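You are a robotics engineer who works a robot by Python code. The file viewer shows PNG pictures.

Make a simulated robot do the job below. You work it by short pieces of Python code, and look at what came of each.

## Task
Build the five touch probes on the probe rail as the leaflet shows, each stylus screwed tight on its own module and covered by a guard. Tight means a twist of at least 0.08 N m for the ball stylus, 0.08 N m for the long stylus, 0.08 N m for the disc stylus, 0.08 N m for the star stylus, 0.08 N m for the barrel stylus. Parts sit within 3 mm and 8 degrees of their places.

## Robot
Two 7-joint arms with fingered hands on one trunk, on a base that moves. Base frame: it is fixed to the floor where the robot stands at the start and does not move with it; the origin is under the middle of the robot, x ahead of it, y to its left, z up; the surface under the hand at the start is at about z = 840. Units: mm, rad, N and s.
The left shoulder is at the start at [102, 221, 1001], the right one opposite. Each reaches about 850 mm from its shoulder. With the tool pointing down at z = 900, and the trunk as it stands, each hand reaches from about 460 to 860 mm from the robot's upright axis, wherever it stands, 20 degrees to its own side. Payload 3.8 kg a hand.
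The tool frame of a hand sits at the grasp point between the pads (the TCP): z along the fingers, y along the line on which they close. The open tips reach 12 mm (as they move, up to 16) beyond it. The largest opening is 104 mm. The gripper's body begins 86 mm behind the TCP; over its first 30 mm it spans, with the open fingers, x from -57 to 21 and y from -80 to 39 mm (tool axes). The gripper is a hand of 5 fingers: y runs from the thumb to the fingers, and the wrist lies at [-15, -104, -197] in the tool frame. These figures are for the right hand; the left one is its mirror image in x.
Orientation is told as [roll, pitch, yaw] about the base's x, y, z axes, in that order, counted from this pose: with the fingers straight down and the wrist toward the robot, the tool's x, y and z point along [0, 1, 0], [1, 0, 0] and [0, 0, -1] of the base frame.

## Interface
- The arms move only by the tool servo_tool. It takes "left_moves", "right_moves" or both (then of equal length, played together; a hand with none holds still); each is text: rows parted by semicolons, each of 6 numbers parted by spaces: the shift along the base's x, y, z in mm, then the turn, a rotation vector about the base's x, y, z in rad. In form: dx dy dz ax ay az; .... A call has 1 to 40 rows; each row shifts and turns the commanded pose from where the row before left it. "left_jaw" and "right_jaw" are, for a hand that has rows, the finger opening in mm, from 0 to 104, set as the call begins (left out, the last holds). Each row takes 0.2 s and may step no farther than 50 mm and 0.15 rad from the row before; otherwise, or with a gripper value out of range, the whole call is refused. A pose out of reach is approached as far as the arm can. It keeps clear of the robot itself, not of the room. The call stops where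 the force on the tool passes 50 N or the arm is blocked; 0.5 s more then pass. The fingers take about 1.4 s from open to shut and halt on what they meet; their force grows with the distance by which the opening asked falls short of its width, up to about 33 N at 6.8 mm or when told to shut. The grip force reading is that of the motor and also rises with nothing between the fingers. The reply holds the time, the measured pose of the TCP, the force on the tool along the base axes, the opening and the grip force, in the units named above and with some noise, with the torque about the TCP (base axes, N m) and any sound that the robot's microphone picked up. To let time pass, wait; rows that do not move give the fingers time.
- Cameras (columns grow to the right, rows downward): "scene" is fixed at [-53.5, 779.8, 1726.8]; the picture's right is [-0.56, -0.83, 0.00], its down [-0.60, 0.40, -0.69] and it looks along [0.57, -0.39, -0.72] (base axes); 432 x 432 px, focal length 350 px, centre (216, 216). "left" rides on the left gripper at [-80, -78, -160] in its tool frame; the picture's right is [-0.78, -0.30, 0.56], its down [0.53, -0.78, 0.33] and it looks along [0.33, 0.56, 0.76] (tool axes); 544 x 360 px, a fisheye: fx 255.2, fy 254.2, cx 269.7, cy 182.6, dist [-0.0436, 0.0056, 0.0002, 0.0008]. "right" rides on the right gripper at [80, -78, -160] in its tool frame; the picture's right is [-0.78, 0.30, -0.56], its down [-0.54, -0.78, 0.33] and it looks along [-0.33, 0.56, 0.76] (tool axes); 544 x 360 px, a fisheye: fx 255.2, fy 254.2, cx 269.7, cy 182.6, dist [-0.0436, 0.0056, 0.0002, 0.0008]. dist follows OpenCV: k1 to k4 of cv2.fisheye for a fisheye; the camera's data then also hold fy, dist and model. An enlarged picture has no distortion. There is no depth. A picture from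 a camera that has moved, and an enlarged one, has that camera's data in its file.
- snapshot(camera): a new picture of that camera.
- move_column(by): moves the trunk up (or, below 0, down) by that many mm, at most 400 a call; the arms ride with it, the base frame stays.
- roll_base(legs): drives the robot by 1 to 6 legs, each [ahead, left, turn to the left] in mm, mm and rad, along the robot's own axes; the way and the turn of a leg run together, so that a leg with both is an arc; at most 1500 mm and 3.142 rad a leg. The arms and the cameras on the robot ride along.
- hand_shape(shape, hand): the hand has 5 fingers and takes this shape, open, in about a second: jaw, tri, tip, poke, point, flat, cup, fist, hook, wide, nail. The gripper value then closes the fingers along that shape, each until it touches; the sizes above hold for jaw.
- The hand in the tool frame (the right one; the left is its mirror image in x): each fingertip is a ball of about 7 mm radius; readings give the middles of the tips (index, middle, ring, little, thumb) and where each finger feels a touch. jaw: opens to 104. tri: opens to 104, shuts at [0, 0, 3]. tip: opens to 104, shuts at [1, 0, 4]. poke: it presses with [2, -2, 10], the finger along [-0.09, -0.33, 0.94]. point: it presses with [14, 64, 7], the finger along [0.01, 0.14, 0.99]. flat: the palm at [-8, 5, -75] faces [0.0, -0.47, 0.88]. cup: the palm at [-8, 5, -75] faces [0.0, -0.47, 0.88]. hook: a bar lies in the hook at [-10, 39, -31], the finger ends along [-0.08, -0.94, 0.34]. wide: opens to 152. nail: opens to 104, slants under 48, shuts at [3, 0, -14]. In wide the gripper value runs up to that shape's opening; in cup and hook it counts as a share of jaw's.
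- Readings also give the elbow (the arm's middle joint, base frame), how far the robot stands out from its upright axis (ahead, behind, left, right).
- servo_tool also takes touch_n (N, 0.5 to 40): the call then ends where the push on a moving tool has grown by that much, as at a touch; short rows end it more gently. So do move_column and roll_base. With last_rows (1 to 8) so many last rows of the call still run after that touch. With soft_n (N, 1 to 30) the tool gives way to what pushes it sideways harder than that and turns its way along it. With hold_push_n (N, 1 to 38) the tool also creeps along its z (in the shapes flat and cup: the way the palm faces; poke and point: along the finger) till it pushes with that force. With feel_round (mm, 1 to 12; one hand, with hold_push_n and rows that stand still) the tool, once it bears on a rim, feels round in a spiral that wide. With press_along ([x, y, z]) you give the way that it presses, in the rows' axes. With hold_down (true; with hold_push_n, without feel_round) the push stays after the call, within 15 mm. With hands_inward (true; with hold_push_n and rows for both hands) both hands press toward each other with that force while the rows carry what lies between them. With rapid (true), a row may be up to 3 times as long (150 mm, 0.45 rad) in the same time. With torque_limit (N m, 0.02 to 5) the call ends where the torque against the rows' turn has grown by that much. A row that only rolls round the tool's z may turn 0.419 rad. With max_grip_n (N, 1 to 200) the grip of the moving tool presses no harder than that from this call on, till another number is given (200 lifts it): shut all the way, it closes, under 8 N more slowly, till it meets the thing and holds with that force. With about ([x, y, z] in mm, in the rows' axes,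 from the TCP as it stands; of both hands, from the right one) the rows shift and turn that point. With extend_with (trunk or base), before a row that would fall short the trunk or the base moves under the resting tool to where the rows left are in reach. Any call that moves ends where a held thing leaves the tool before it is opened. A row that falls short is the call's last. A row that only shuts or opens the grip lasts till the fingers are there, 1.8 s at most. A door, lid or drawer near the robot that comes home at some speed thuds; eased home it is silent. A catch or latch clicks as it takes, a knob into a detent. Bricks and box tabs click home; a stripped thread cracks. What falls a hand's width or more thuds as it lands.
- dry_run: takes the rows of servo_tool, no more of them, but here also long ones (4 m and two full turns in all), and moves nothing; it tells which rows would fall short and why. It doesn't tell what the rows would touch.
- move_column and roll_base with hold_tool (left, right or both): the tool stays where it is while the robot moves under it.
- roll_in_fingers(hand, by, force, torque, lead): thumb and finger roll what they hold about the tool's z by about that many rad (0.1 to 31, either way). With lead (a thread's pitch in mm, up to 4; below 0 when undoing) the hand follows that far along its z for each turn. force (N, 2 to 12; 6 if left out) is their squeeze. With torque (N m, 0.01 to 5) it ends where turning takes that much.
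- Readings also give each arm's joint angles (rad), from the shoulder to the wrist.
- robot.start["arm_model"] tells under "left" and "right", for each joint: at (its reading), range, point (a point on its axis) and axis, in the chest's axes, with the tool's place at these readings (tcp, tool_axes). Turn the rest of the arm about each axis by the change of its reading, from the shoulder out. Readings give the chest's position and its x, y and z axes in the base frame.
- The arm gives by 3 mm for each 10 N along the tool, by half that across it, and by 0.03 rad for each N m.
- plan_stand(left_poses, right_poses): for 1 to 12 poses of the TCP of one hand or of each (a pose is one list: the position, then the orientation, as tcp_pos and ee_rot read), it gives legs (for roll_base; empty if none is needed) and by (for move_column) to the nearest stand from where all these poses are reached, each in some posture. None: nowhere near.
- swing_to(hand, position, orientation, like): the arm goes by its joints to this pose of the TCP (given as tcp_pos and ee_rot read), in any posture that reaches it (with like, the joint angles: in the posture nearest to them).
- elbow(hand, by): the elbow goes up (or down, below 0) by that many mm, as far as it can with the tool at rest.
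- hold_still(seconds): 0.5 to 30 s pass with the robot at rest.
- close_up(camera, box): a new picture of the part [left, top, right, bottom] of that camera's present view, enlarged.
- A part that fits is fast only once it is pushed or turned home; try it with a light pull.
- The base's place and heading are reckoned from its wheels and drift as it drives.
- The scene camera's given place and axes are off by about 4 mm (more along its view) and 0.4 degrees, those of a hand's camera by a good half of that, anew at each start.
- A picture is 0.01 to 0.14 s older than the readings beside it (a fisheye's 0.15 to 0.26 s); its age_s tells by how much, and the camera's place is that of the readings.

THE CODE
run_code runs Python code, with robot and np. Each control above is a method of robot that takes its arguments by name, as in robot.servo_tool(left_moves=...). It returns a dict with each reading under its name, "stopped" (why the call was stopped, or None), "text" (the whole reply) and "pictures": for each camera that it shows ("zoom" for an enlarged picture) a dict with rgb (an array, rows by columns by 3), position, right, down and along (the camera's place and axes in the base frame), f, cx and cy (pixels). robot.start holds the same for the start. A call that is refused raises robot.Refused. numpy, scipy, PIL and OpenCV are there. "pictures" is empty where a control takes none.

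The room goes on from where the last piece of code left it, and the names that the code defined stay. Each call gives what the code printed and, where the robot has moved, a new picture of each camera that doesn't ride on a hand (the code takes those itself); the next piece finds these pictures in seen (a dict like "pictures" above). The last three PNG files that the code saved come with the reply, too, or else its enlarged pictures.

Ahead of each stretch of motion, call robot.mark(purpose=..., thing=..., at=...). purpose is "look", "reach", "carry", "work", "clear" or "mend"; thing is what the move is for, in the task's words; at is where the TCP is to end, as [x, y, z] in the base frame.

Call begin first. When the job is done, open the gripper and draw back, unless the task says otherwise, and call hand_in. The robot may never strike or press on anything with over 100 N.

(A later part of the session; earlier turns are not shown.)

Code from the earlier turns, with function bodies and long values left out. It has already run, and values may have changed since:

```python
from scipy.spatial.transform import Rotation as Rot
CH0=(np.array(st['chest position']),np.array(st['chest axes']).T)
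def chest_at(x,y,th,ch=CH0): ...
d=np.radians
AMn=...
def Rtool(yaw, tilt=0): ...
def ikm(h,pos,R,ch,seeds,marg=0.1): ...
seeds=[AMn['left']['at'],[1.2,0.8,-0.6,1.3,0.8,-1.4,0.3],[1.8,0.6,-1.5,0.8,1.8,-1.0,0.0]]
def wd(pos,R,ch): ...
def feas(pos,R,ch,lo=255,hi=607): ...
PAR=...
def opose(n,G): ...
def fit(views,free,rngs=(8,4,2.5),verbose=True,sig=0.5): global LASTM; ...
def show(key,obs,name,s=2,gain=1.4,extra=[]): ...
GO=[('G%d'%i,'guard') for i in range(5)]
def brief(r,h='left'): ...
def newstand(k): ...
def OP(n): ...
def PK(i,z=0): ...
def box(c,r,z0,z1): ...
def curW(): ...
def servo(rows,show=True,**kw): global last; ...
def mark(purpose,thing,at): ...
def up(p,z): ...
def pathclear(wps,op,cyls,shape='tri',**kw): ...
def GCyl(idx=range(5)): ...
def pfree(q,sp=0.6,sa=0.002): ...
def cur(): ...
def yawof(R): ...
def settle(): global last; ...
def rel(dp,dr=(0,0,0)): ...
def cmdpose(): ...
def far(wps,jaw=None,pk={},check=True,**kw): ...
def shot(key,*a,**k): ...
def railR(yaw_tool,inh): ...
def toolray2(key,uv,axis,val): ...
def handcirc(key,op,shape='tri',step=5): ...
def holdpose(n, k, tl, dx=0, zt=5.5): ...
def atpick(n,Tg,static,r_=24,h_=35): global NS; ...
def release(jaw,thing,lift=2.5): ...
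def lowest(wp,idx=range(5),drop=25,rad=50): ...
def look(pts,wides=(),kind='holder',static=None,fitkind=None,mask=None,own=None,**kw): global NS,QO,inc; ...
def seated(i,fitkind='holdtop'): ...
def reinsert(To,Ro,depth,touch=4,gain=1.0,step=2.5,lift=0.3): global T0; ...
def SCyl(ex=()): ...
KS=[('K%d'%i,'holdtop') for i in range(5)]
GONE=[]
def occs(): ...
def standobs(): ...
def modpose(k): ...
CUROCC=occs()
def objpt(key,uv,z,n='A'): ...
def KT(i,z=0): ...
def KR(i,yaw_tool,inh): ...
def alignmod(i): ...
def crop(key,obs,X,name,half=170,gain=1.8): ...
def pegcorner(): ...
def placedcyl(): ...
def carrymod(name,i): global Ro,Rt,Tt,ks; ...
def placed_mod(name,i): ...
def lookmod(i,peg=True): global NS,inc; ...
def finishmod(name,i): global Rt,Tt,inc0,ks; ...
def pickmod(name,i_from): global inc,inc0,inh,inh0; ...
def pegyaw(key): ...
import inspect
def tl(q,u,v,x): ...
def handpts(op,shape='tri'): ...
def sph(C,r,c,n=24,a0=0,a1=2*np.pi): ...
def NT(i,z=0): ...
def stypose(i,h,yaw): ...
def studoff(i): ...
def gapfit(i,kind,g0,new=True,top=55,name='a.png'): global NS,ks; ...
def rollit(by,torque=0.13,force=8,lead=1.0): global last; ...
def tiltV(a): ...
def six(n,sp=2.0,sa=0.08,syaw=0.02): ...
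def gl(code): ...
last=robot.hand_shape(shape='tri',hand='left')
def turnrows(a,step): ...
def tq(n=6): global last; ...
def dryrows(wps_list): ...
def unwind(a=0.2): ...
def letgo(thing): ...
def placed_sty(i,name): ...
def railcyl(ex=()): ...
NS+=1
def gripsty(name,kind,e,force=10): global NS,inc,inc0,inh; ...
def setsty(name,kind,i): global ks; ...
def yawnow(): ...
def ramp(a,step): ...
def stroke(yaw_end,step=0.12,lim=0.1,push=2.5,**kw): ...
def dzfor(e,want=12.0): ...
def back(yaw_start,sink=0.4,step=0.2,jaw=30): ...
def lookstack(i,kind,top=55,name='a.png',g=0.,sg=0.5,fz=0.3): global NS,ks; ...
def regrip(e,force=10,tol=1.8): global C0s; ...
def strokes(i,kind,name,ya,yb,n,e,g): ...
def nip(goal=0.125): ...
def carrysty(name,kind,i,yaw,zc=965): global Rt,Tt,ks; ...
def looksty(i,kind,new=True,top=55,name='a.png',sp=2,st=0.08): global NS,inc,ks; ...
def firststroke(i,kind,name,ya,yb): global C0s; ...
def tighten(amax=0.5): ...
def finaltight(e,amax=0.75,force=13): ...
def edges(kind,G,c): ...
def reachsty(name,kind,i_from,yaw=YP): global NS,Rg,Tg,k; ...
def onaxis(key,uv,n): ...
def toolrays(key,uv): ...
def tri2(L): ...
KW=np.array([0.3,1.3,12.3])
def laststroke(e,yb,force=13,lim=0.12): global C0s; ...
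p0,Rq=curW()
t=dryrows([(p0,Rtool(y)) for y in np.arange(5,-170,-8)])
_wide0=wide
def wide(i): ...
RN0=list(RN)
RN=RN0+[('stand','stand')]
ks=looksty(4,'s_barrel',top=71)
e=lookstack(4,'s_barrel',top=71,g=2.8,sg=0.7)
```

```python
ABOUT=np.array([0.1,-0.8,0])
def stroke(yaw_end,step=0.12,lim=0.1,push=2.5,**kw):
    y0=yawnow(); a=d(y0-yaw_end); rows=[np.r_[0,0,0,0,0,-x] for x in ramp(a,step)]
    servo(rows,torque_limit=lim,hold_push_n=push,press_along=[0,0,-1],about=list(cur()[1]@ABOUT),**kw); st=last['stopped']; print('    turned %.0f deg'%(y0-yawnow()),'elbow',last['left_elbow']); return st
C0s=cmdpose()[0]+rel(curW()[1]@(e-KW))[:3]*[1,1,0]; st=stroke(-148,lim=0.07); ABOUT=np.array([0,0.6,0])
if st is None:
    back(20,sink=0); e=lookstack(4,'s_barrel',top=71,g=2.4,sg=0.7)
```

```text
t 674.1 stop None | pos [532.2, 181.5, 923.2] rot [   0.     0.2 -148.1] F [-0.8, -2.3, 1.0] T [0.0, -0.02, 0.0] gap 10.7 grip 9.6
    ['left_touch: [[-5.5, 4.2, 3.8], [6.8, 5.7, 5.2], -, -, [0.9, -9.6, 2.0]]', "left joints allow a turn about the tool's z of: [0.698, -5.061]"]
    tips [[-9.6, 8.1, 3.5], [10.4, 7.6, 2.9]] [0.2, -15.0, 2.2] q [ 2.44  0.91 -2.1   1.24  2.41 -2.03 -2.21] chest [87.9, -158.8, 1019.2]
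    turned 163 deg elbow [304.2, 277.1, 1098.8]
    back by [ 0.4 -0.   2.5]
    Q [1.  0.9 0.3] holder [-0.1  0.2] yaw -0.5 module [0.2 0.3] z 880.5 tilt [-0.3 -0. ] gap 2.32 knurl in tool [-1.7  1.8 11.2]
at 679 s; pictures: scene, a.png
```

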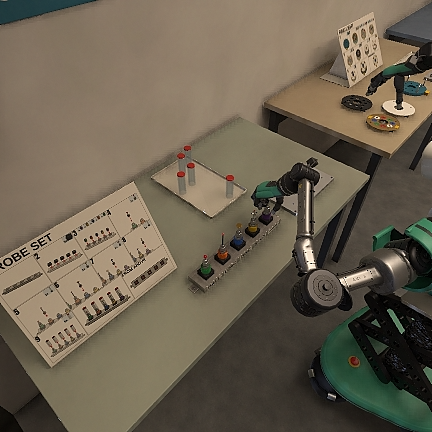

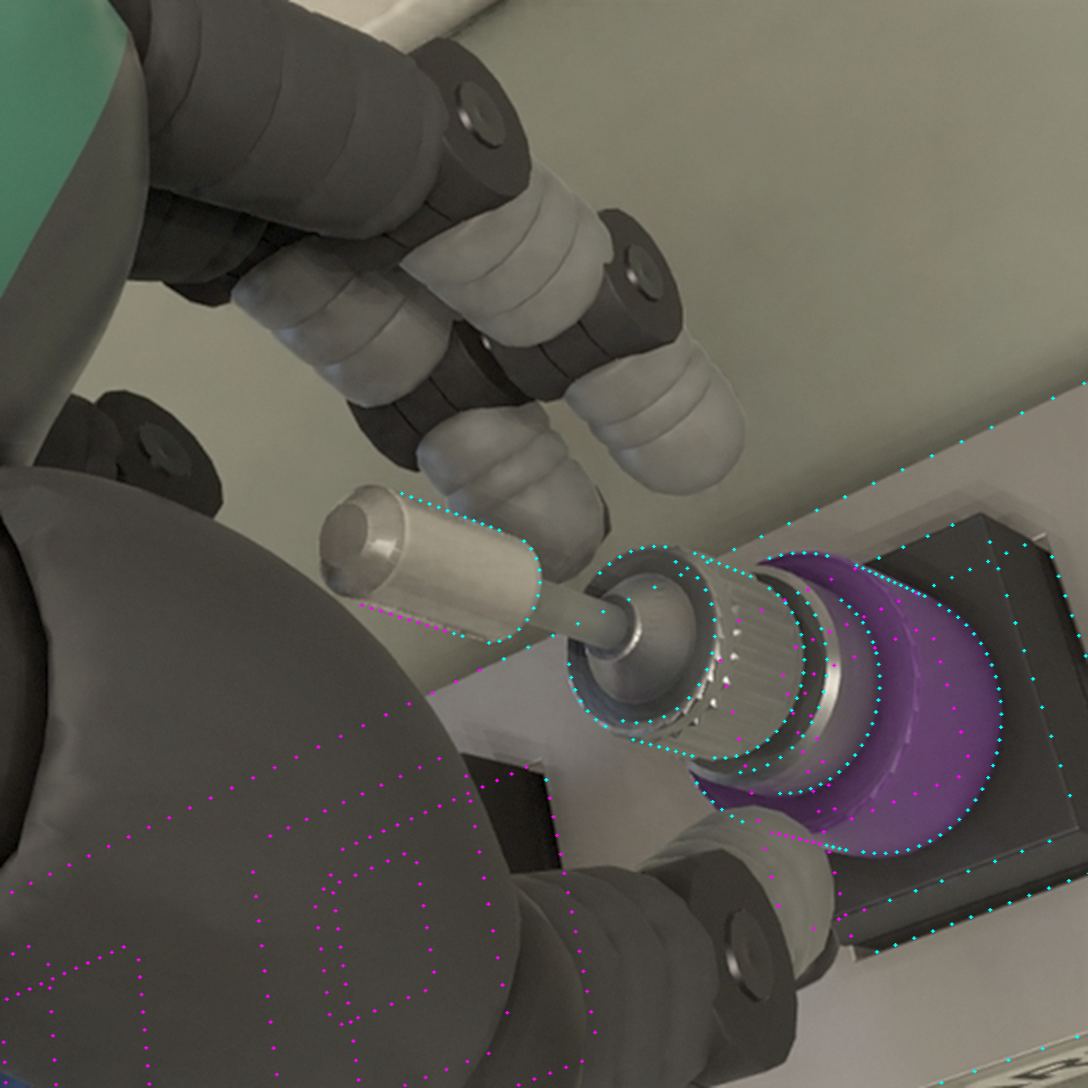

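```python
st,e=strokes(4,'s_barrel','barrel',20,-146,5,e,PAR['gap'])
if st is None and PAR['gap']<0.8:
    st=laststroke(e,-146)
    if st is not None: m=tq(6); e=lookstack(4,'s_barrel',top=71,g=0.3,sg=0.7)
```

```text
t 685.9 stop None | pos [535.3, 180.5, 924.0] rot [ 2.000e-01  1.000e-01 -1.463e+02] F [-0.5, 0.2, 1.6] T [0.01, 0.03, 0.01] gap 11.7 grip 9.5
    ['left_touch: [[-5.7, 8.0, 4.0], [6.2, 8.0, 2.7], -, -, [-0.6, -7.7, 2.3]]', "left joints allow a turn about the tool's z of: [0.524, -5.061]"]
    tips [[-7.9, 12.8, 4.0], [8.1, 10.4, 3.4]] [0.2, -13.3, 1.9] q [ 2.43  0.92 -2.07  1.23  2.41 -2.03 -2.17] chest [88.9, -159.2, 1018.3]
    turned 166 deg elbow [306.4, 278.7, 1094.0]
    back by [-0.3 -1.   2.5]
    Q [1.3 2.3 0.2] holder [-0.3  0. ] yaw -1.0 module [0.3 0.2] z 880.5 tilt [-0.1 -0.3] gap 2.06 knurl in tool [-0.   0.7 13.3]
t 697.3 stop None | pos [535.7, 181.1, 925.4] rot [ 2.00e-01 -1.00e-01 -1.46e+02] F [0.2, 0.8, 0.4] T [0.01, 0.04, -0.01] gap 6.8 grip 10.1
    ['left_touch: [[-6.5, 8.9, 4.5], [5.8, 8.2, 4.4], -, -, [0.2, -6.7, 3.8]]', "left joints allow a turn about the tool's z of: [0.349, -5.061]"]
    tips [[-8.6, 10.7, 3.3], [9.6, 11.5, 4.6]] [-1.1, -13.7, 2.8] q [ 2.45  0.91 -2.09  1.23  2.42 -2.03 -2.17] chest [89.7, -159.4, 1016.1]
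    turned 166 deg elbow [303.4, 277.7, 1096.5]
    back by [-1.4 -0.9  0.4]
    Q [ 1.7  0.7 -0.1] holder [-0.2 -0.2] yaw -0.7 module [0.5 0. ] z 880.5 tilt [-0.2 -0.3] gap 1.62 knurl in tool [ 1.9  1.1 12.6]
t 710.3 stop None | pos [535.3, 178.7, 923.6] rot [ 1.000e-01 -2.000e-01 -1.463e+02] F [-1.6, 1.4, 1.3] T [-0.01, 0.01, 0.02] gap 8.9 grip 10.8
    ['left_touch: [[-5.0, 4.0, 4.4], [6.6, 8.5, 3.9], -, -, [1.2, -9.5, 2.7]]', "left joints allow a turn about the tool's z of: [0.349, -5.061]"]
    tips [[-9.5, 6.7, 4.5], [8.7, 12.1, 4.1]] [1.6, -13.7, 3.1] q [ 2.46  0.91 -2.1   1.23  2.43 -2.03 -2.18] chest [89.5, -158.0, 1015.6]
    turned 166 deg elbow [306.7, 277.3, 1095.6]
    back by [-2.4  0.6  1.1]
    Q [ 1.2 -0.1  1.6] holder [ 0.2 -0.1] yaw 0.1 module [0.7 0.3] z 880.6 tilt [-0.1 -0.1] gap 1.32 knurl in tool [ 0.4  3.8 12.2]
t 723.5 stop None | pos [535.1, 182.2, 925.0] rot [   0.3    0.  -146. ] F [-2.4, -1.0, 2.4] T [-0.01, 0.07, 0.02] gap 8.3 grip 10.5
    ['left_touch: [[-4.8, 5.3, 4.0], [6.3, 5.6, 3.4], -, -, [1.2, -9.2, 3.3]]', "left joints allow a turn about the tool's z of: [0.349, -5.061]"]
    tips [[-9.0, 9.3, 3.4], [9.0, 10.1, 3.9]] [1.1, -15.2, 2.8] q [ 2.47  0.92 -2.1   1.23  2.43 -2.03 -2.17] chest [90.8, -158.7, 1012.4]
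    turned 166 deg elbow [307.0, 279.3, 1092.7]
    back by [-1.  -0.6  0.9]
    Q [2.  2.1 0.4] holder [-0. -0.] yaw 0.0 module [ 0.5 -0. ] z 880.5 tilt [-0.3 -0.2] gap 0.94 knurl in tool [-0.7  0.1 12.7]
t 735.9 stop None | pos [536.7, 181.3, 922.5] rot [-1.000e-01 -3.000e-01 -1.462e+02] F [-1.5, -1.0, 1.6] T [-0.01, 0.01, 0.05] gap 8.4 grip 10.2
    ['left_touch: [[-5.5, 6.6, 4.3], [4.7, 6.5, 6.9], -, -, [-0.9, -9.1, 3.0]]', "left joints allow a turn about the tool's z of: [0.349, -5.061]"]
    tips [[-10.1, 10.0, 3.9], [8.5, 9.9, 3.1]] [-1.1, -14.1, 1.9] q [ 2.51  0.9  -2.15  1.23  2.46 -2.03 -2.18] chest [92.3, -159.2, 1010.1]
    turned 166 deg elbow [308.8, 272.5, 1093.3]
    back by [-1.5 -0.9  1.9]
    Q [ 0.9 -0.   1.8] holder [-0.1  0.3] yaw -0.7 module [0.3 0.3] z 880.5 tilt [-0.2 -0. ] gap 0.61 knurl in tool [ 1.3  1.3 14.6]
t 751.9 stop stopped in row 30 (left hand): the torque grew by the amount asked; the commanded pose is now the measured one | pos [534.1, 181.2, 923.1] rot [-1.000e-01  2.000e-01 -1.097e+02] F [-0.6, 0.0, 1.5] T [0.02, -0.01, 0.11] gap 14.5 grip 12.5
    ['left_touch: [[-5.8, 9.8, 2.6], [5.4, 9.8, 2.5], -, -, [-0.4, -5.3, 1.7]]', "left joints allow a turn about the tool's z of: [0.873, -4.538]", 'stopped in row 30 (left hand): the torque grew by the amount asked; the commanded pose is now the measured one']
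    tips [[-8.6, 14.0, 2.8], [8.6, 13.8, 3.2]] [-2.4, -10.3, 1.6] q [ 2.4   1.15 -1.88  1.38  2.4  -1.78 -1.56] chest [92.5, -158.9, 1011.0]
    turned 129
    Tz [0.11, 0.12, 0.09, 0.11, 0.14, 0.12] mean 0.115
    Q [ 2.5 -0.2  0.3] holder [ 0.2 -0.9] yaw -1.3 module [ 0.2 -1.5] z 880.6 tilt [2.6 0.8] gap 0.49 knurl in tool [ 0.3  4.4 11.9]
at 755 s; pictures: scene, a.png
```

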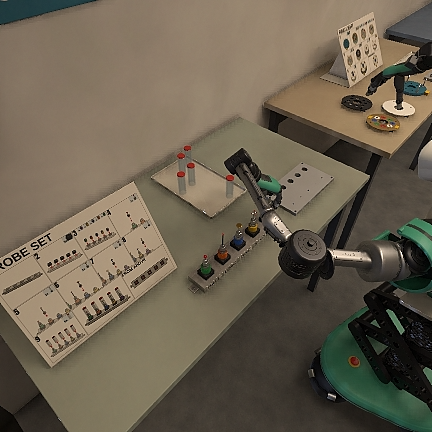

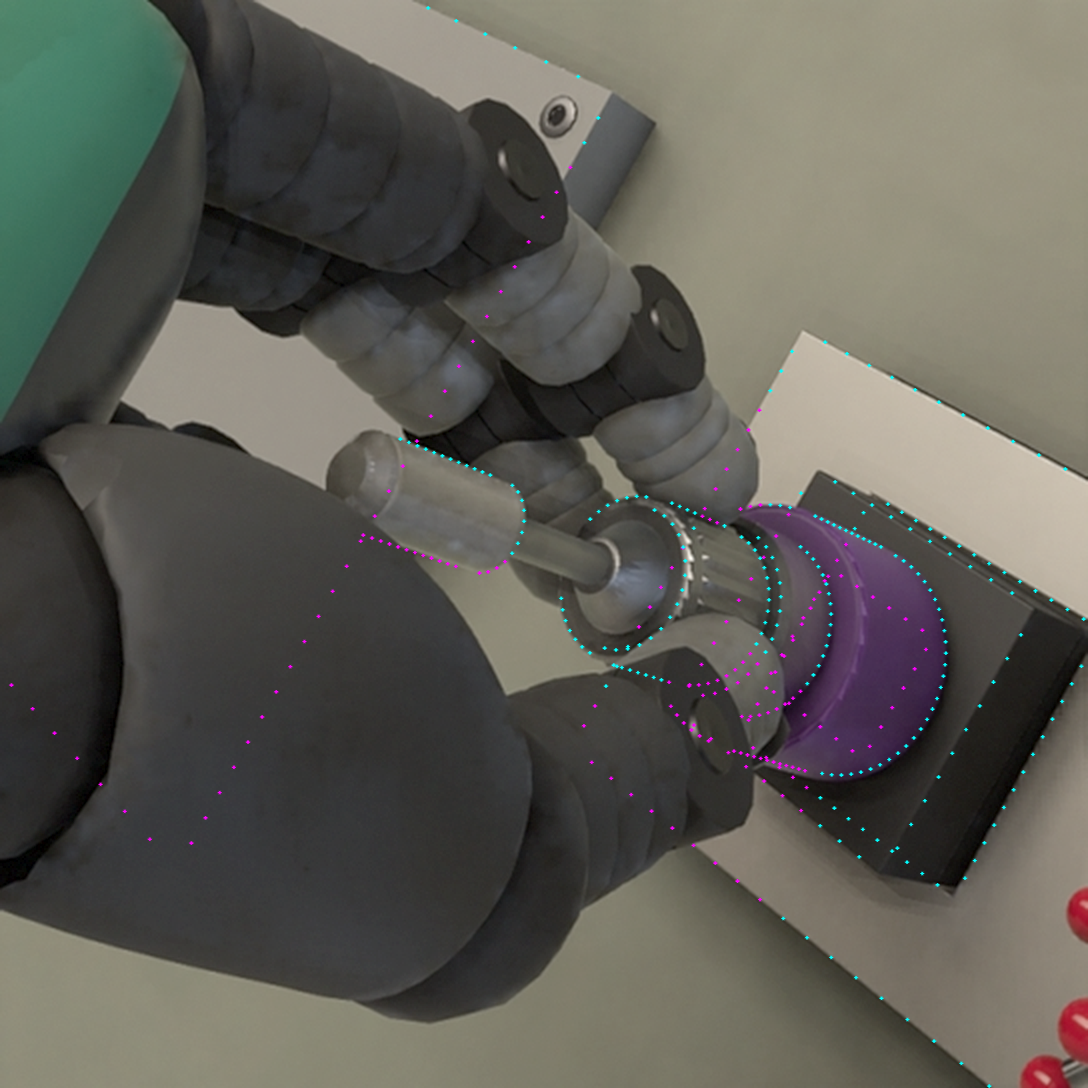

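```python
dd=curW()[1]@np.array([0,1.5,0])
servo([np.r_[rel(dd/3)[:3],0,0,-0.035]]*3,max_grip_n=14,torque_limit=0.06); m=tq(6)
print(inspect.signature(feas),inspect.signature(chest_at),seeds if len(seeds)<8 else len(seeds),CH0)
print(last['text'])
```

```text
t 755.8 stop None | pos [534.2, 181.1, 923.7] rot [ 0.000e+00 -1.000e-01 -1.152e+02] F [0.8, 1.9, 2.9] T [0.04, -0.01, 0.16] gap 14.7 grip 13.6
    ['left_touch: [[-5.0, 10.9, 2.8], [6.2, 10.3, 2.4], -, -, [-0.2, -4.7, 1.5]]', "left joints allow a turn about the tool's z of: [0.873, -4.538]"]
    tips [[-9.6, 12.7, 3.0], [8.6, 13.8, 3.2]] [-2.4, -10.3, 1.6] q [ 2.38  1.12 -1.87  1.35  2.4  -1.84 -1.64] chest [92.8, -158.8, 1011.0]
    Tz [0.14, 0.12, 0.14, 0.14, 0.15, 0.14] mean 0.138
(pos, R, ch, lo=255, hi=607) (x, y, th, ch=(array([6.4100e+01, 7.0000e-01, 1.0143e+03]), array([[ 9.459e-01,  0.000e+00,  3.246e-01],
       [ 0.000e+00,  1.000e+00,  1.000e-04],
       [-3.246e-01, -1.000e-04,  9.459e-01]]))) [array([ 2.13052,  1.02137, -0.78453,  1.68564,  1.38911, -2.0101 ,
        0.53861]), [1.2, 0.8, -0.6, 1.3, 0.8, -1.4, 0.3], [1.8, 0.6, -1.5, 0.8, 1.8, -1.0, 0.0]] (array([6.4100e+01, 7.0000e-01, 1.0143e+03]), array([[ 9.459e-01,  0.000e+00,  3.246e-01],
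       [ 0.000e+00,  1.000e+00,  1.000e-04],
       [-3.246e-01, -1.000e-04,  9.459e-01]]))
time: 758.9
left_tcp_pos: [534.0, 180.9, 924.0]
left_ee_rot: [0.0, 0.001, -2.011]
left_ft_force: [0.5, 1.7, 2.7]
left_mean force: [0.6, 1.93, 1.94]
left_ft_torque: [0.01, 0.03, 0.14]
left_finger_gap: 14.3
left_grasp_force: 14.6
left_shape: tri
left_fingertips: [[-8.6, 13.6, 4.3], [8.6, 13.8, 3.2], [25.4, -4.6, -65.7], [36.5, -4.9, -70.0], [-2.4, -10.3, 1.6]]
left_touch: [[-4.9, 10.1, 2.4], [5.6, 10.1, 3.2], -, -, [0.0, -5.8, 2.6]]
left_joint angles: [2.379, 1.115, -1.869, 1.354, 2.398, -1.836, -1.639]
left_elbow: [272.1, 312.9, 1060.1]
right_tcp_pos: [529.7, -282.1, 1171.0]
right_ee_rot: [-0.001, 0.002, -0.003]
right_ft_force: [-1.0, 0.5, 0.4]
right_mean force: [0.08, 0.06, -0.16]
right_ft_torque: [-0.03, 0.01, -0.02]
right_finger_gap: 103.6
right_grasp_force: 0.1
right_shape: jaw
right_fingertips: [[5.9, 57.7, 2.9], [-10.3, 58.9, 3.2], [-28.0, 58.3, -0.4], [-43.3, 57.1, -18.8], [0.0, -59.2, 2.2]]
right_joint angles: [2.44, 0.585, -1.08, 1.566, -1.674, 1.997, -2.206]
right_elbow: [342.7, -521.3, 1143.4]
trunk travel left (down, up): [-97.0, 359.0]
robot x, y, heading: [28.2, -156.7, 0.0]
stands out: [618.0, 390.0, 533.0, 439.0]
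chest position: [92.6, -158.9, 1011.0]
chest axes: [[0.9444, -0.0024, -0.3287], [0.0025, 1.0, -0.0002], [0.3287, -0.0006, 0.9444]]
at 759 s; pictures: scene
```

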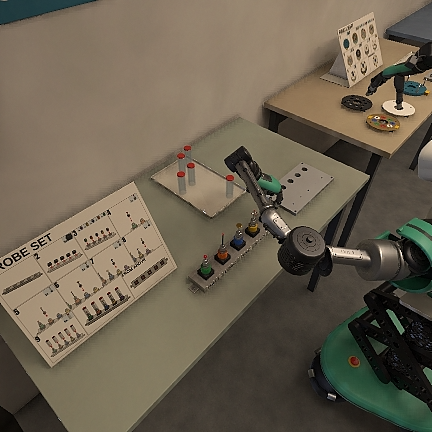

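```python
def chest_model(bx,by,dz,th=0.):
    pit=0.335-0.0013*dz; x=64.4+340*(np.sin(pit)-np.sin(0.335))
    Rb=Rot.from_euler('z',th).as_matrix(); return Rb@np.array([x,-2.2,1011+dz])+[bx,by,0],Rb@Rot.from_euler('y',pit).as_matrix()
qs=[np.array(q_) for q_ in ([1.81,1.47,-1.09,2.15,1.27,-1.51,0.9],[1.82,1.8,-1.16,1.82,1.85,-1.26,-0.28],[1.9,1.24,-1.21,1.28,2.17,-2.0,-1.55],[1.81,0.59,-0.99,1.91,1.11,-1.72,0.87])]
print(AMn['left']['rg'].round(2).T)
def fmap(ch,X,zs,yaws):
    out=[]
    for y in yaws:
        okk=True; els=[]
        for z in zs:
            q_,n_,el=ikm('left',up(X,z),Rtool(y),ch,qs,marg=0.12); okk&=n_<0.5; els.append(el)
            if not okk: break
        if okk: out.append(y)
    return out,np.round(els[0])
for bx,dz in ((233,100),(225,100)):
    ch=chest_model(bx,-156,dz); print(bx,dz,'shoulder',(ch[0]+ch[1]@[39.6,221,0]).round())
    for g in range(5): print('  G',g,fmap(ch,OP('G%d'%g),(922,970),range(60,-61,-15))[0],round(wd(up(OP('G%d'%g),965),Rtool(20),ch)))
    for i in range(5): print('  p',i,fmap(ch,PK(i),(975,1065),range(60,-121,-15))[0])
```

```text
[[-1.15 -0.4  -2.57  0.03 -2.86 -2.01 -3.  ]
 [ 2.97  2.57  2.57  2.51  2.86  2.01  3.  ]]
233 100 shoulder [ 294.   63. 1103.]
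  G 0 [60, 45, 30, 15, 0, -15, -30, -45, -60] 349
  G 1 [60, 45, 30, 15, 0, -15, -30, -45] 510
  G 2 [60, 45, 30, 15, 0, -15, -30, -45, -60] 507
  G 3 [60, 45, 30, 15, 0, -15] 574
  G 4 [60, 45, 30, 15, 0, -15] 589
  p 0 [60, 45, 30, 15, 0, -15, -30, -45, -60]
  p 1 [60, 45, 30, 15, 0, -15, -30, -45, -60, -75, -90]
  p 2 [0, -15, -30, -45, -60, -75, -90, -105]
  p 3 [-30, -45, -60, -75, -90, -105, -120]
  p 4 [-60, -75, -90, -105, -120]
225 100 shoulder [ 286.   63. 1103.]
  G 0 [60, 45, 30, 15, 0, -15, -30, -45, -60] 357
  G 1 [60, 45, 30, 15, 0, -15, -30, -45] 517
  G 2 [60, 45, 30, 15, 0, -15, -30, -45] 514
  G 3 [60, 45, 30, 15, 0, -15] 581
  G 4 [60, 45, 30, 15, 0, -15] 597
  p 0 [60, 45, 30, 15, 0, -15, -30, -45, -60]
  p 1 [60, 45, 30, 15, 0, -15, -30, -45, -60, -75, -90]
  p 2 [0, -15, -30, -45, -60, -75, -90, -105]
  p 3 [-30, -45, -60, -75, -90, -105, -120]
  p 4 [-45, -60, -75, -90, -105, -120]
at 759 s; pictures: none, as the robot has not moved
```

```python
unwind(0.3); letgo('barrel stylus'); placed_sty(4,'barrel'); PAR['M4.tx']=PAR['M4.ty']=0.
e=lookstack(4,'s_barrel',top=71,g=0.3,sg=0.7)
p0,Rq=curW(); DX=202
Th=up(OP('G1'),1000)-[DX,0,0]
wp=[(up(p0,1010),Rq),(Th,Rtool(15))]
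c=pathclear(wp,40,GCyl()+railcyl([4])); print('room',c.min()); assert c.min()>=9
mark('reach','guard',up(OP('G1'),922)); far(wp,pk=dict(v=40,w=0.14,blend=22))
last=robot.move_column(by=100,hold_tool='both'); brief(last); print(last['text'])
```

```text
t 760.2 stop None | pos [533.7, 177.1, 923.7] rot [ -0.2   0.1 -98.6] F [-1.8, 0.7, 1.4] T [-0.02, 0.02, 0.1] gap 14.8 grip 14.1
    ['left_touch: [[-5.0, 9.3, 3.1], [7.1, 11.0, 2.9], -, -, [1.8, -5.1, 1.8]]', "left joints allow a turn about the tool's z of: [1.222, -4.189]"]
    tips [[-7.5, 12.2, 2.7], [9.7, 15.1, 4.3]] [1.8, -9.9, 0.7] q [ 2.4   1.22 -1.85  1.46  2.36 -1.68 -1.38] chest [92.4, -158.9, 1011.0]
    Q [2.1 1.7 1.6] holder [-0.3  0.3] yaw -0.1 module [-0.6  0.3] z 880.4 tilt [-0.2  0.3] gap 0.56 knurl in tool [-2.3 -2.2 12.4]
room 14.0
t 766.0 stop None | pos [633.4, 336.1, 1000.5] rot [ 0.2  0.1 15.2] F [0.3, -0.5, 0.2] T [0.0, -0.01, 0.01] gap 33.3 grip 0.1
    ["left joints allow a turn about the tool's z of: [1.222, -1.92]"]
    tips [[-8.0, 23.2, 3.9], [9.2, 23.7, 4.2]] [0.4, -25.1, 2.7] q [ 2.57  1.26 -1.84  1.38  1.46 -1.37  0.36] chest [90.9, -158.8, 1010.7]
    18 rows; err [-0.19  1.23 -0.14] [0.33 0.02 0.23]
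t 768.7 stop None | pos [634.7, 336.2, 998.4] rot [ 0.3  0.2 15.1] F [0.0, 0.2, -1.8] T [-0.02, 0.0, -0.04] gap 33.3 grip 0.0
    tips [[-8.0, 23.2, 3.9], [9.2, 23.7, 4.2]] [0.4, -25.1, 2.7] q [ 2.29  1.22 -2.06  1.36  1.48 -1.04  0.43] chest [48.2, -158.9, 1123.8]
time: 768.7
left_tcp_pos: [634.7, 336.2, 998.4]
left_ee_rot: [0.006, 0.003, 0.263]
left_ft_force: [0.0, 0.2, -1.8]
left_ft_torque: [-0.02, 0.0, -0.04]
left_finger_gap: 33.3
left_grasp_force: 0.0
left_shape: tri
left_fingertips: [[-8.0, 23.2, 3.9], [9.2, 23.7, 4.2], [24.4, -6.6, -54.9], [36.3, -7.8, -61.8], [0.4, -25.1, 2.7]]
left_joint angles: [2.292, 1.22, -2.056, 1.36, 1.484, -1.042, 0.426]
left_elbow: [201.4, 324.8, 1170.4]
right_tcp_pos: [531.7, -281.4, 1169.9]
right_ee_rot: [-0.001, 0.002, -0.003]
right_ft_force: [0.4, 0.0, -0.1]
right_ft_torque: [0.01, 0.01, -0.03]
right_finger_gap: 103.6
right_grasp_force: 0.0
right_shape: jaw
right_fingertips: [[5.9, 57.7, 2.9], [-10.3, 58.9, 3.2], [-28.0, 58.3, -0.4], [-43.3, 57.1, -18.8], [0.0, -59.2, 2.2]]
right_joint angles: [2.087, 0.735, -1.216, 1.81, -1.758, 1.763, -2.126]
right_elbow: [303.7, -553.6, 1206.0]
trunk travel left (down, up): [-197.0, 259.0]
robot x, y, heading: [28.3, -156.7, 0.0]
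stands out: [666.0, 390.0, 562.0, 470.0]
chest position: [48.2, -158.9, 1123.8]
chest axes: [[0.9844, -0.0025, -0.1758], [0.0025, 1.0, -0.0001], [0.1758, -0.0004, 0.9844]]
at 769 s; pictures: scene, a.png
```

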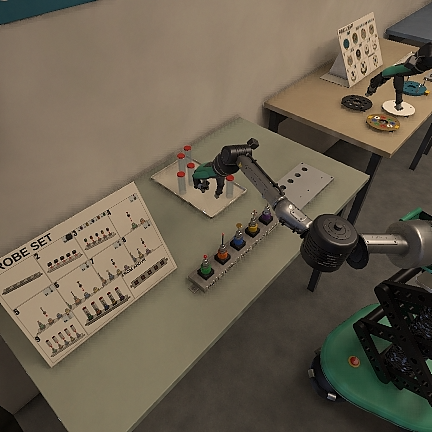

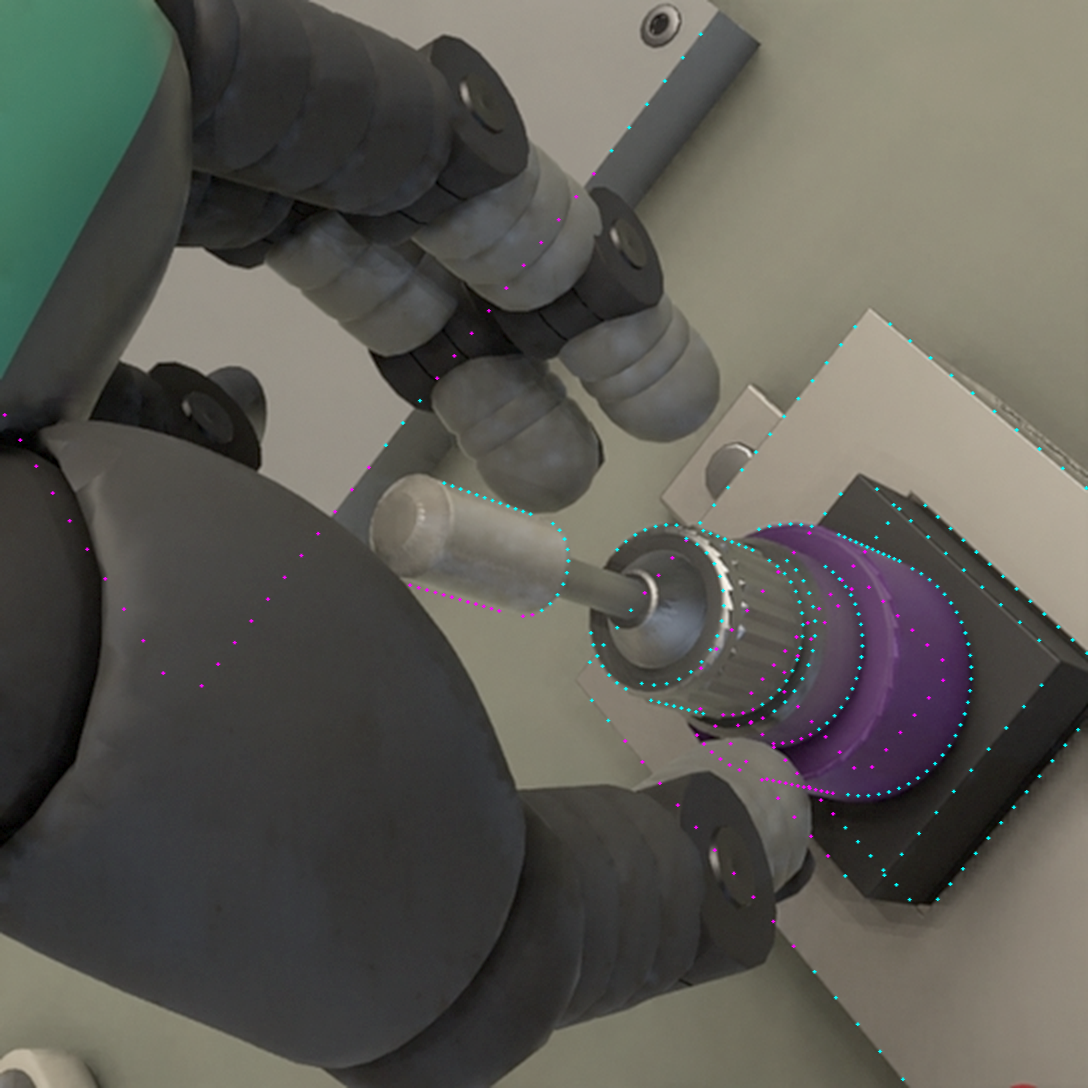

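```python
last=robot.roll_base(legs=[[DX,0,0]]); brief(last); print([l for l in last['text'].split('\n') if l.startswith(('robot x','left_elbow','stands'))])
settle()
newstand(3); STAND=3
for s_ in ('x','y','z','a','tx','ty'): PAR['D3.'+s_]=PAR['D2.'+s_]
print(GO)
GONE_G=[]; CUROCC.clear(); CUROCC.update(occs())
NS+=1; k='L%d_h'%NS; shot(k,'left',box(OP('G1'),25,0,95)+box(OP('G3'),25,0,95)+box(OP('G4'),25,0,95)+box(OP('G2'),25,0,95),pad=4)
k2='L%d_w0'%NS; shot(k2,'left',box(OP('G0'),25,0,95)+box(OP('G2'),25,0,95),pad=4)
k3='L%d_w1'%NS; shot(k3,'left',box(PK(4),45,0,90)+box(PK(2),45,0,90)+box(OP('long'),50,0,0),pad=4)
show(k,GO,'a.png'); show(k2,GO,'b.png'); show(k3,RN+KS,'c.png')
```

```text
t 770.9 stop None | pos [839.8, 335.9, 1000.0] rot [ 0.3  0.1 15. ] F [-0.4, 0.1, 0.7] T [0.0, 0.03, 0.0] gap 33.3 grip 0.0
    tips [[-8.0, 23.2, 3.9], [9.2, 23.7, 4.2]] [0.4, -25.1, 2.7] q [ 2.29  1.22 -2.05  1.36  1.48 -1.04  0.42] chest [253.1, -158.1, 1124.2]
['left_elbow: [405.3, 328.0, 1169.3]', 'robot x, y, heading: [230.6, -161.5, -0.001]', 'stands out: [667.0, 367.0, 563.0, 470.0]']
[('G0', 'guard'), ('G1', 'guard'), ('G2', 'guard'), ('G3', 'guard'), ('G4', 'guard')]
at 771 s; pictures: scene, a.png, b.png, c.png
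```

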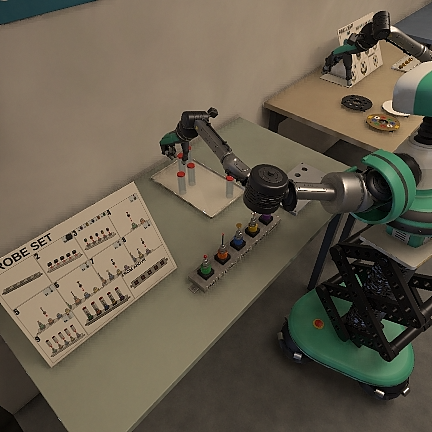

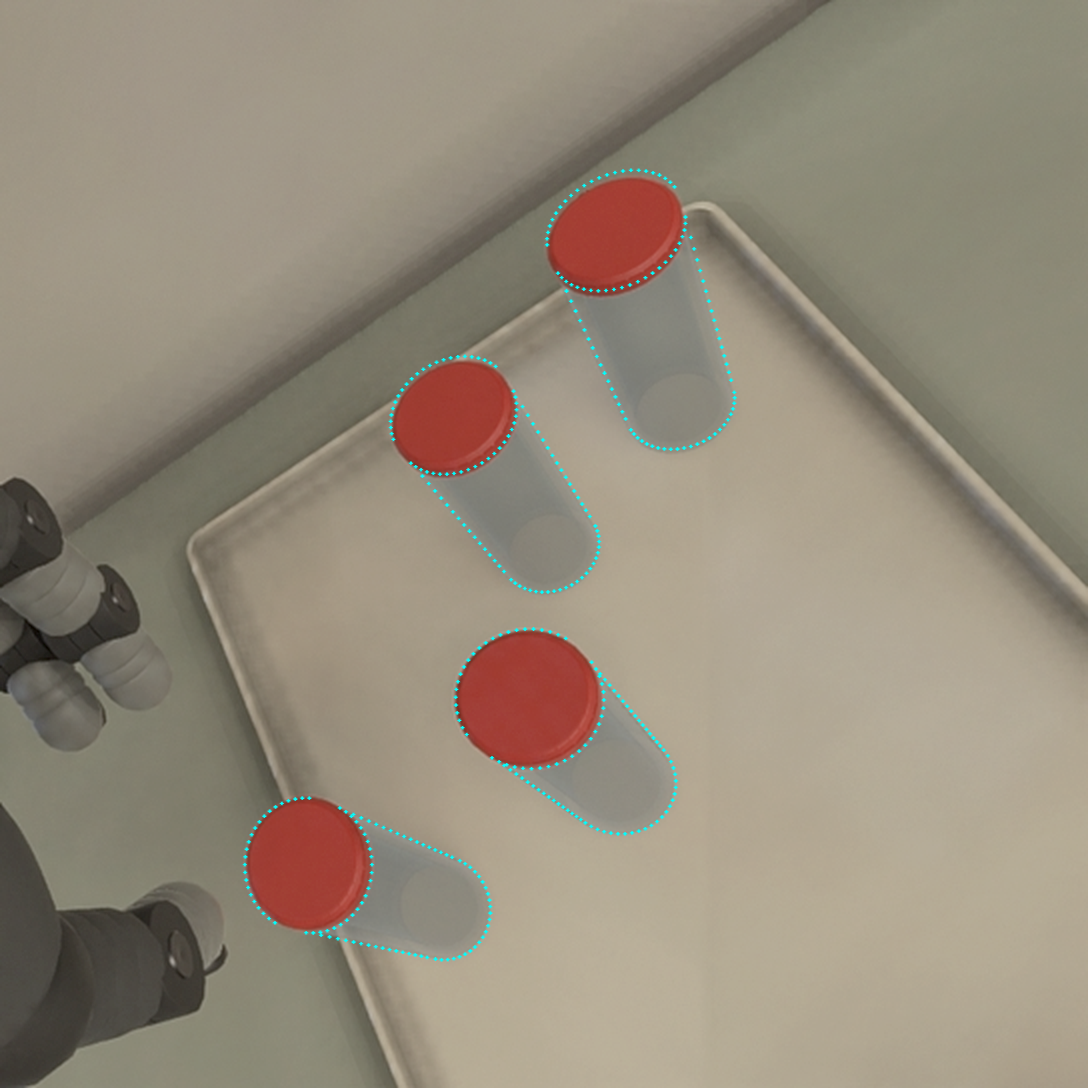

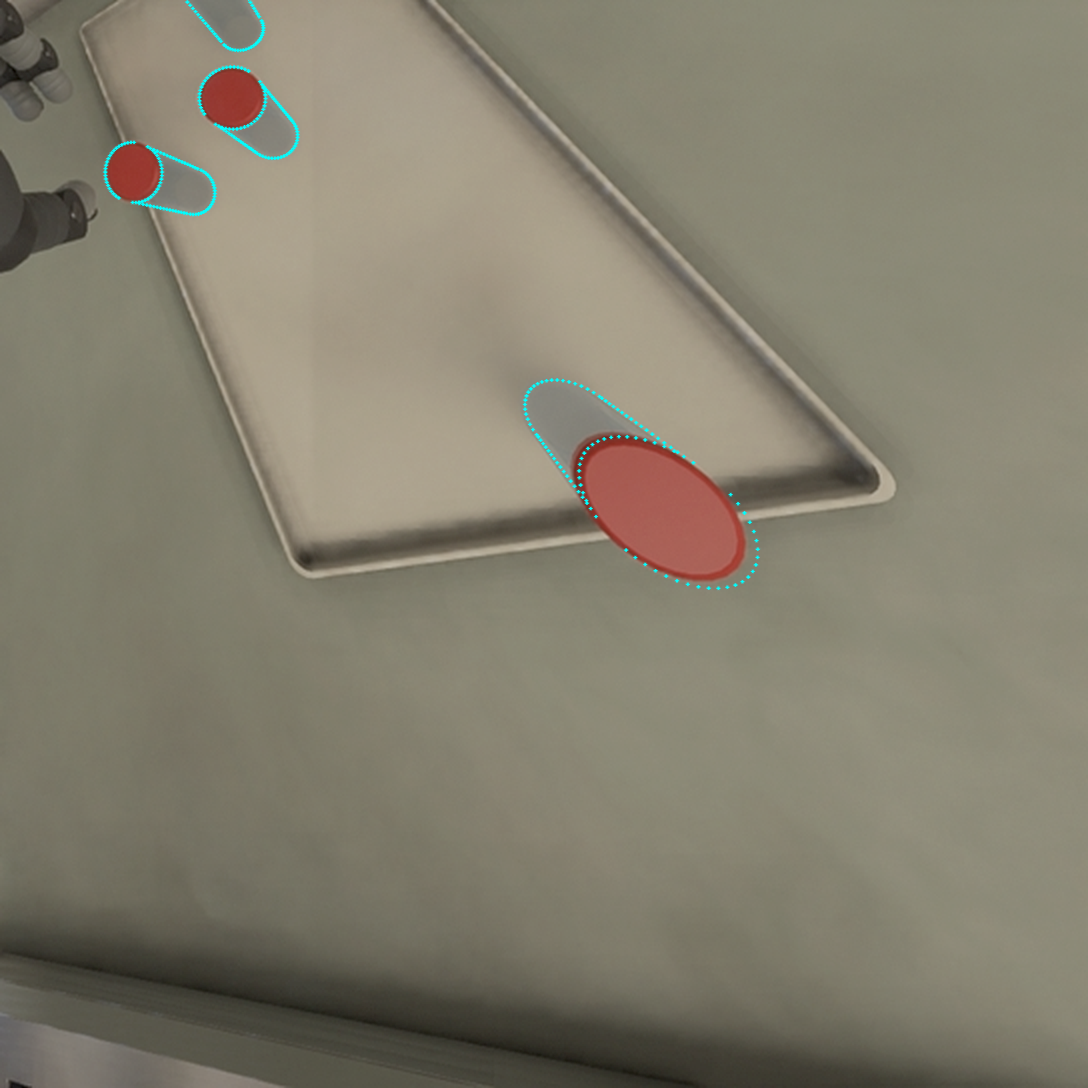

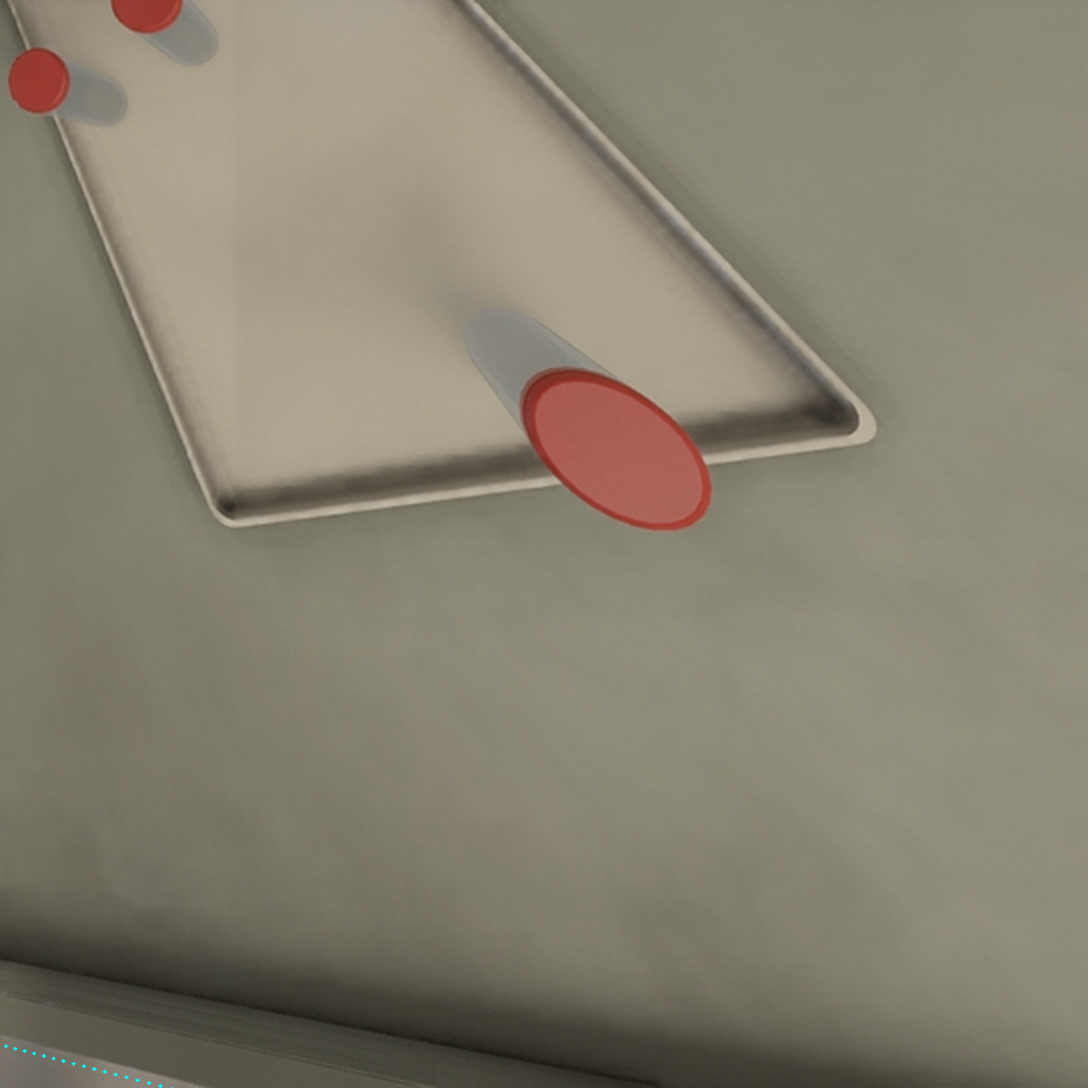

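```python
def gobs(): return [('G%d'%g,'guard') for g in range(5) if 'G%d'%g not in GONE]
fit({k:gobs(),k2:gobs()},pfree('QL%d'%NS,2,0.002),rngs=(16,8,4,2)); show(k,gobs(),'c.png')
GW=np.array([0,0.8,76.0])   # guard's lower end in the tool frame
Rg=Rtool(15); Tg=OP('G1')-Rg@GW; print(OP('G1'),Tg)
e=Tg-(curW()[0]+opose('QL%d'%NS,PAR)[0]); print(e)
rows=[rel([e[0]*f,e[1]*f,e[2]*g]) for f,g in zip((0.4,0.4,0.2,0,0,0),(0.08,0.17,0.25,0.24,0.17,0.09))]
servo(rows,left_jaw=46,show=False); settle(); brief(last); print(last['left_elbow'])
def atguard(g):
    global NS,k,k2
    n='G%d'%g; NS+=1; k='L%d_h'%NS; shot(k,'left',box(OP(n),28,0,95),pad=4)
    oth=[o for o in gobs() if o[0]!=n]; views={k:gobs()}
    if oth:
        k2='L%d_w0'%NS; shot(k2,'left',sum([box(OP(o[0]),20,0,92) for o in sorted(oth,key=lambda o:np.linalg.norm(OP(o[0])-OP(n)))[:2]],[]),pad=4); views[k2]=oth
    fit(views,pfree('QL%d'%NS,2,0.001),rngs=(20,14,8,4,2)); show(k,gobs(),'b.png')
    T_,R_=curW(); e=(OP(n)-(T_+opose('QL%d'%NS,PAR)[0]))@R_; print('    guard in tool',e.round(2)); return e
e=atguard(1)
```

```text
views {'L133_h': (389, 0.19), 'L133_w0': (300, 0.25)}
QL133.x=-1.10(0.10)  QL133.y=-0.92(0.09)  QL133.z=2.49(0.10)  QL133.a=0.158(0.02)  QL133.tx=0.057(0.04)  QL133.ty=-0.203(0.04)
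[835.2726623  336.86979123 845.36797556] [834.49992164 336.66273599 921.36797556]
[ -2.29305229  -2.65142131 -80.11196636]
t 774.1 stop None | pos [834.1, 333.5, 920.1] rot [ 0.2  0.1 15. ] F [-0.2, 0.2, -0.2] T [0.01, 0.01, 0.05] gap 45.1 grip 0.2
    ['left_mean force: [-0.2, 0.15, -0.31]']
    tips [[-8.2, 29.7, 3.2], [8.0, 29.8, 3.6]] [-0.4, -30.5, 3.0] q [ 2.14  1.26 -2.08  1.42  1.4  -0.88  0.51] chest [250.6, -158.5, 1122.6]
[399.6, 330.5, 1148.2]
views {'L134_h': (135, 0.21), 'L134_w0': (259, 0.2)}
QL134.x=0.84(0.04)  QL134.y=-0.33(0.04)  QL134.z=0.23(0.07)  QL134.a=0.023(0.02)  QL134.tx=-0.004(0.03)  QL134.ty=-0.050(0.02)
    guard in tool [-0.    0.17 73.87]
at 774 s; pictures: scene, c.png, b.png
```

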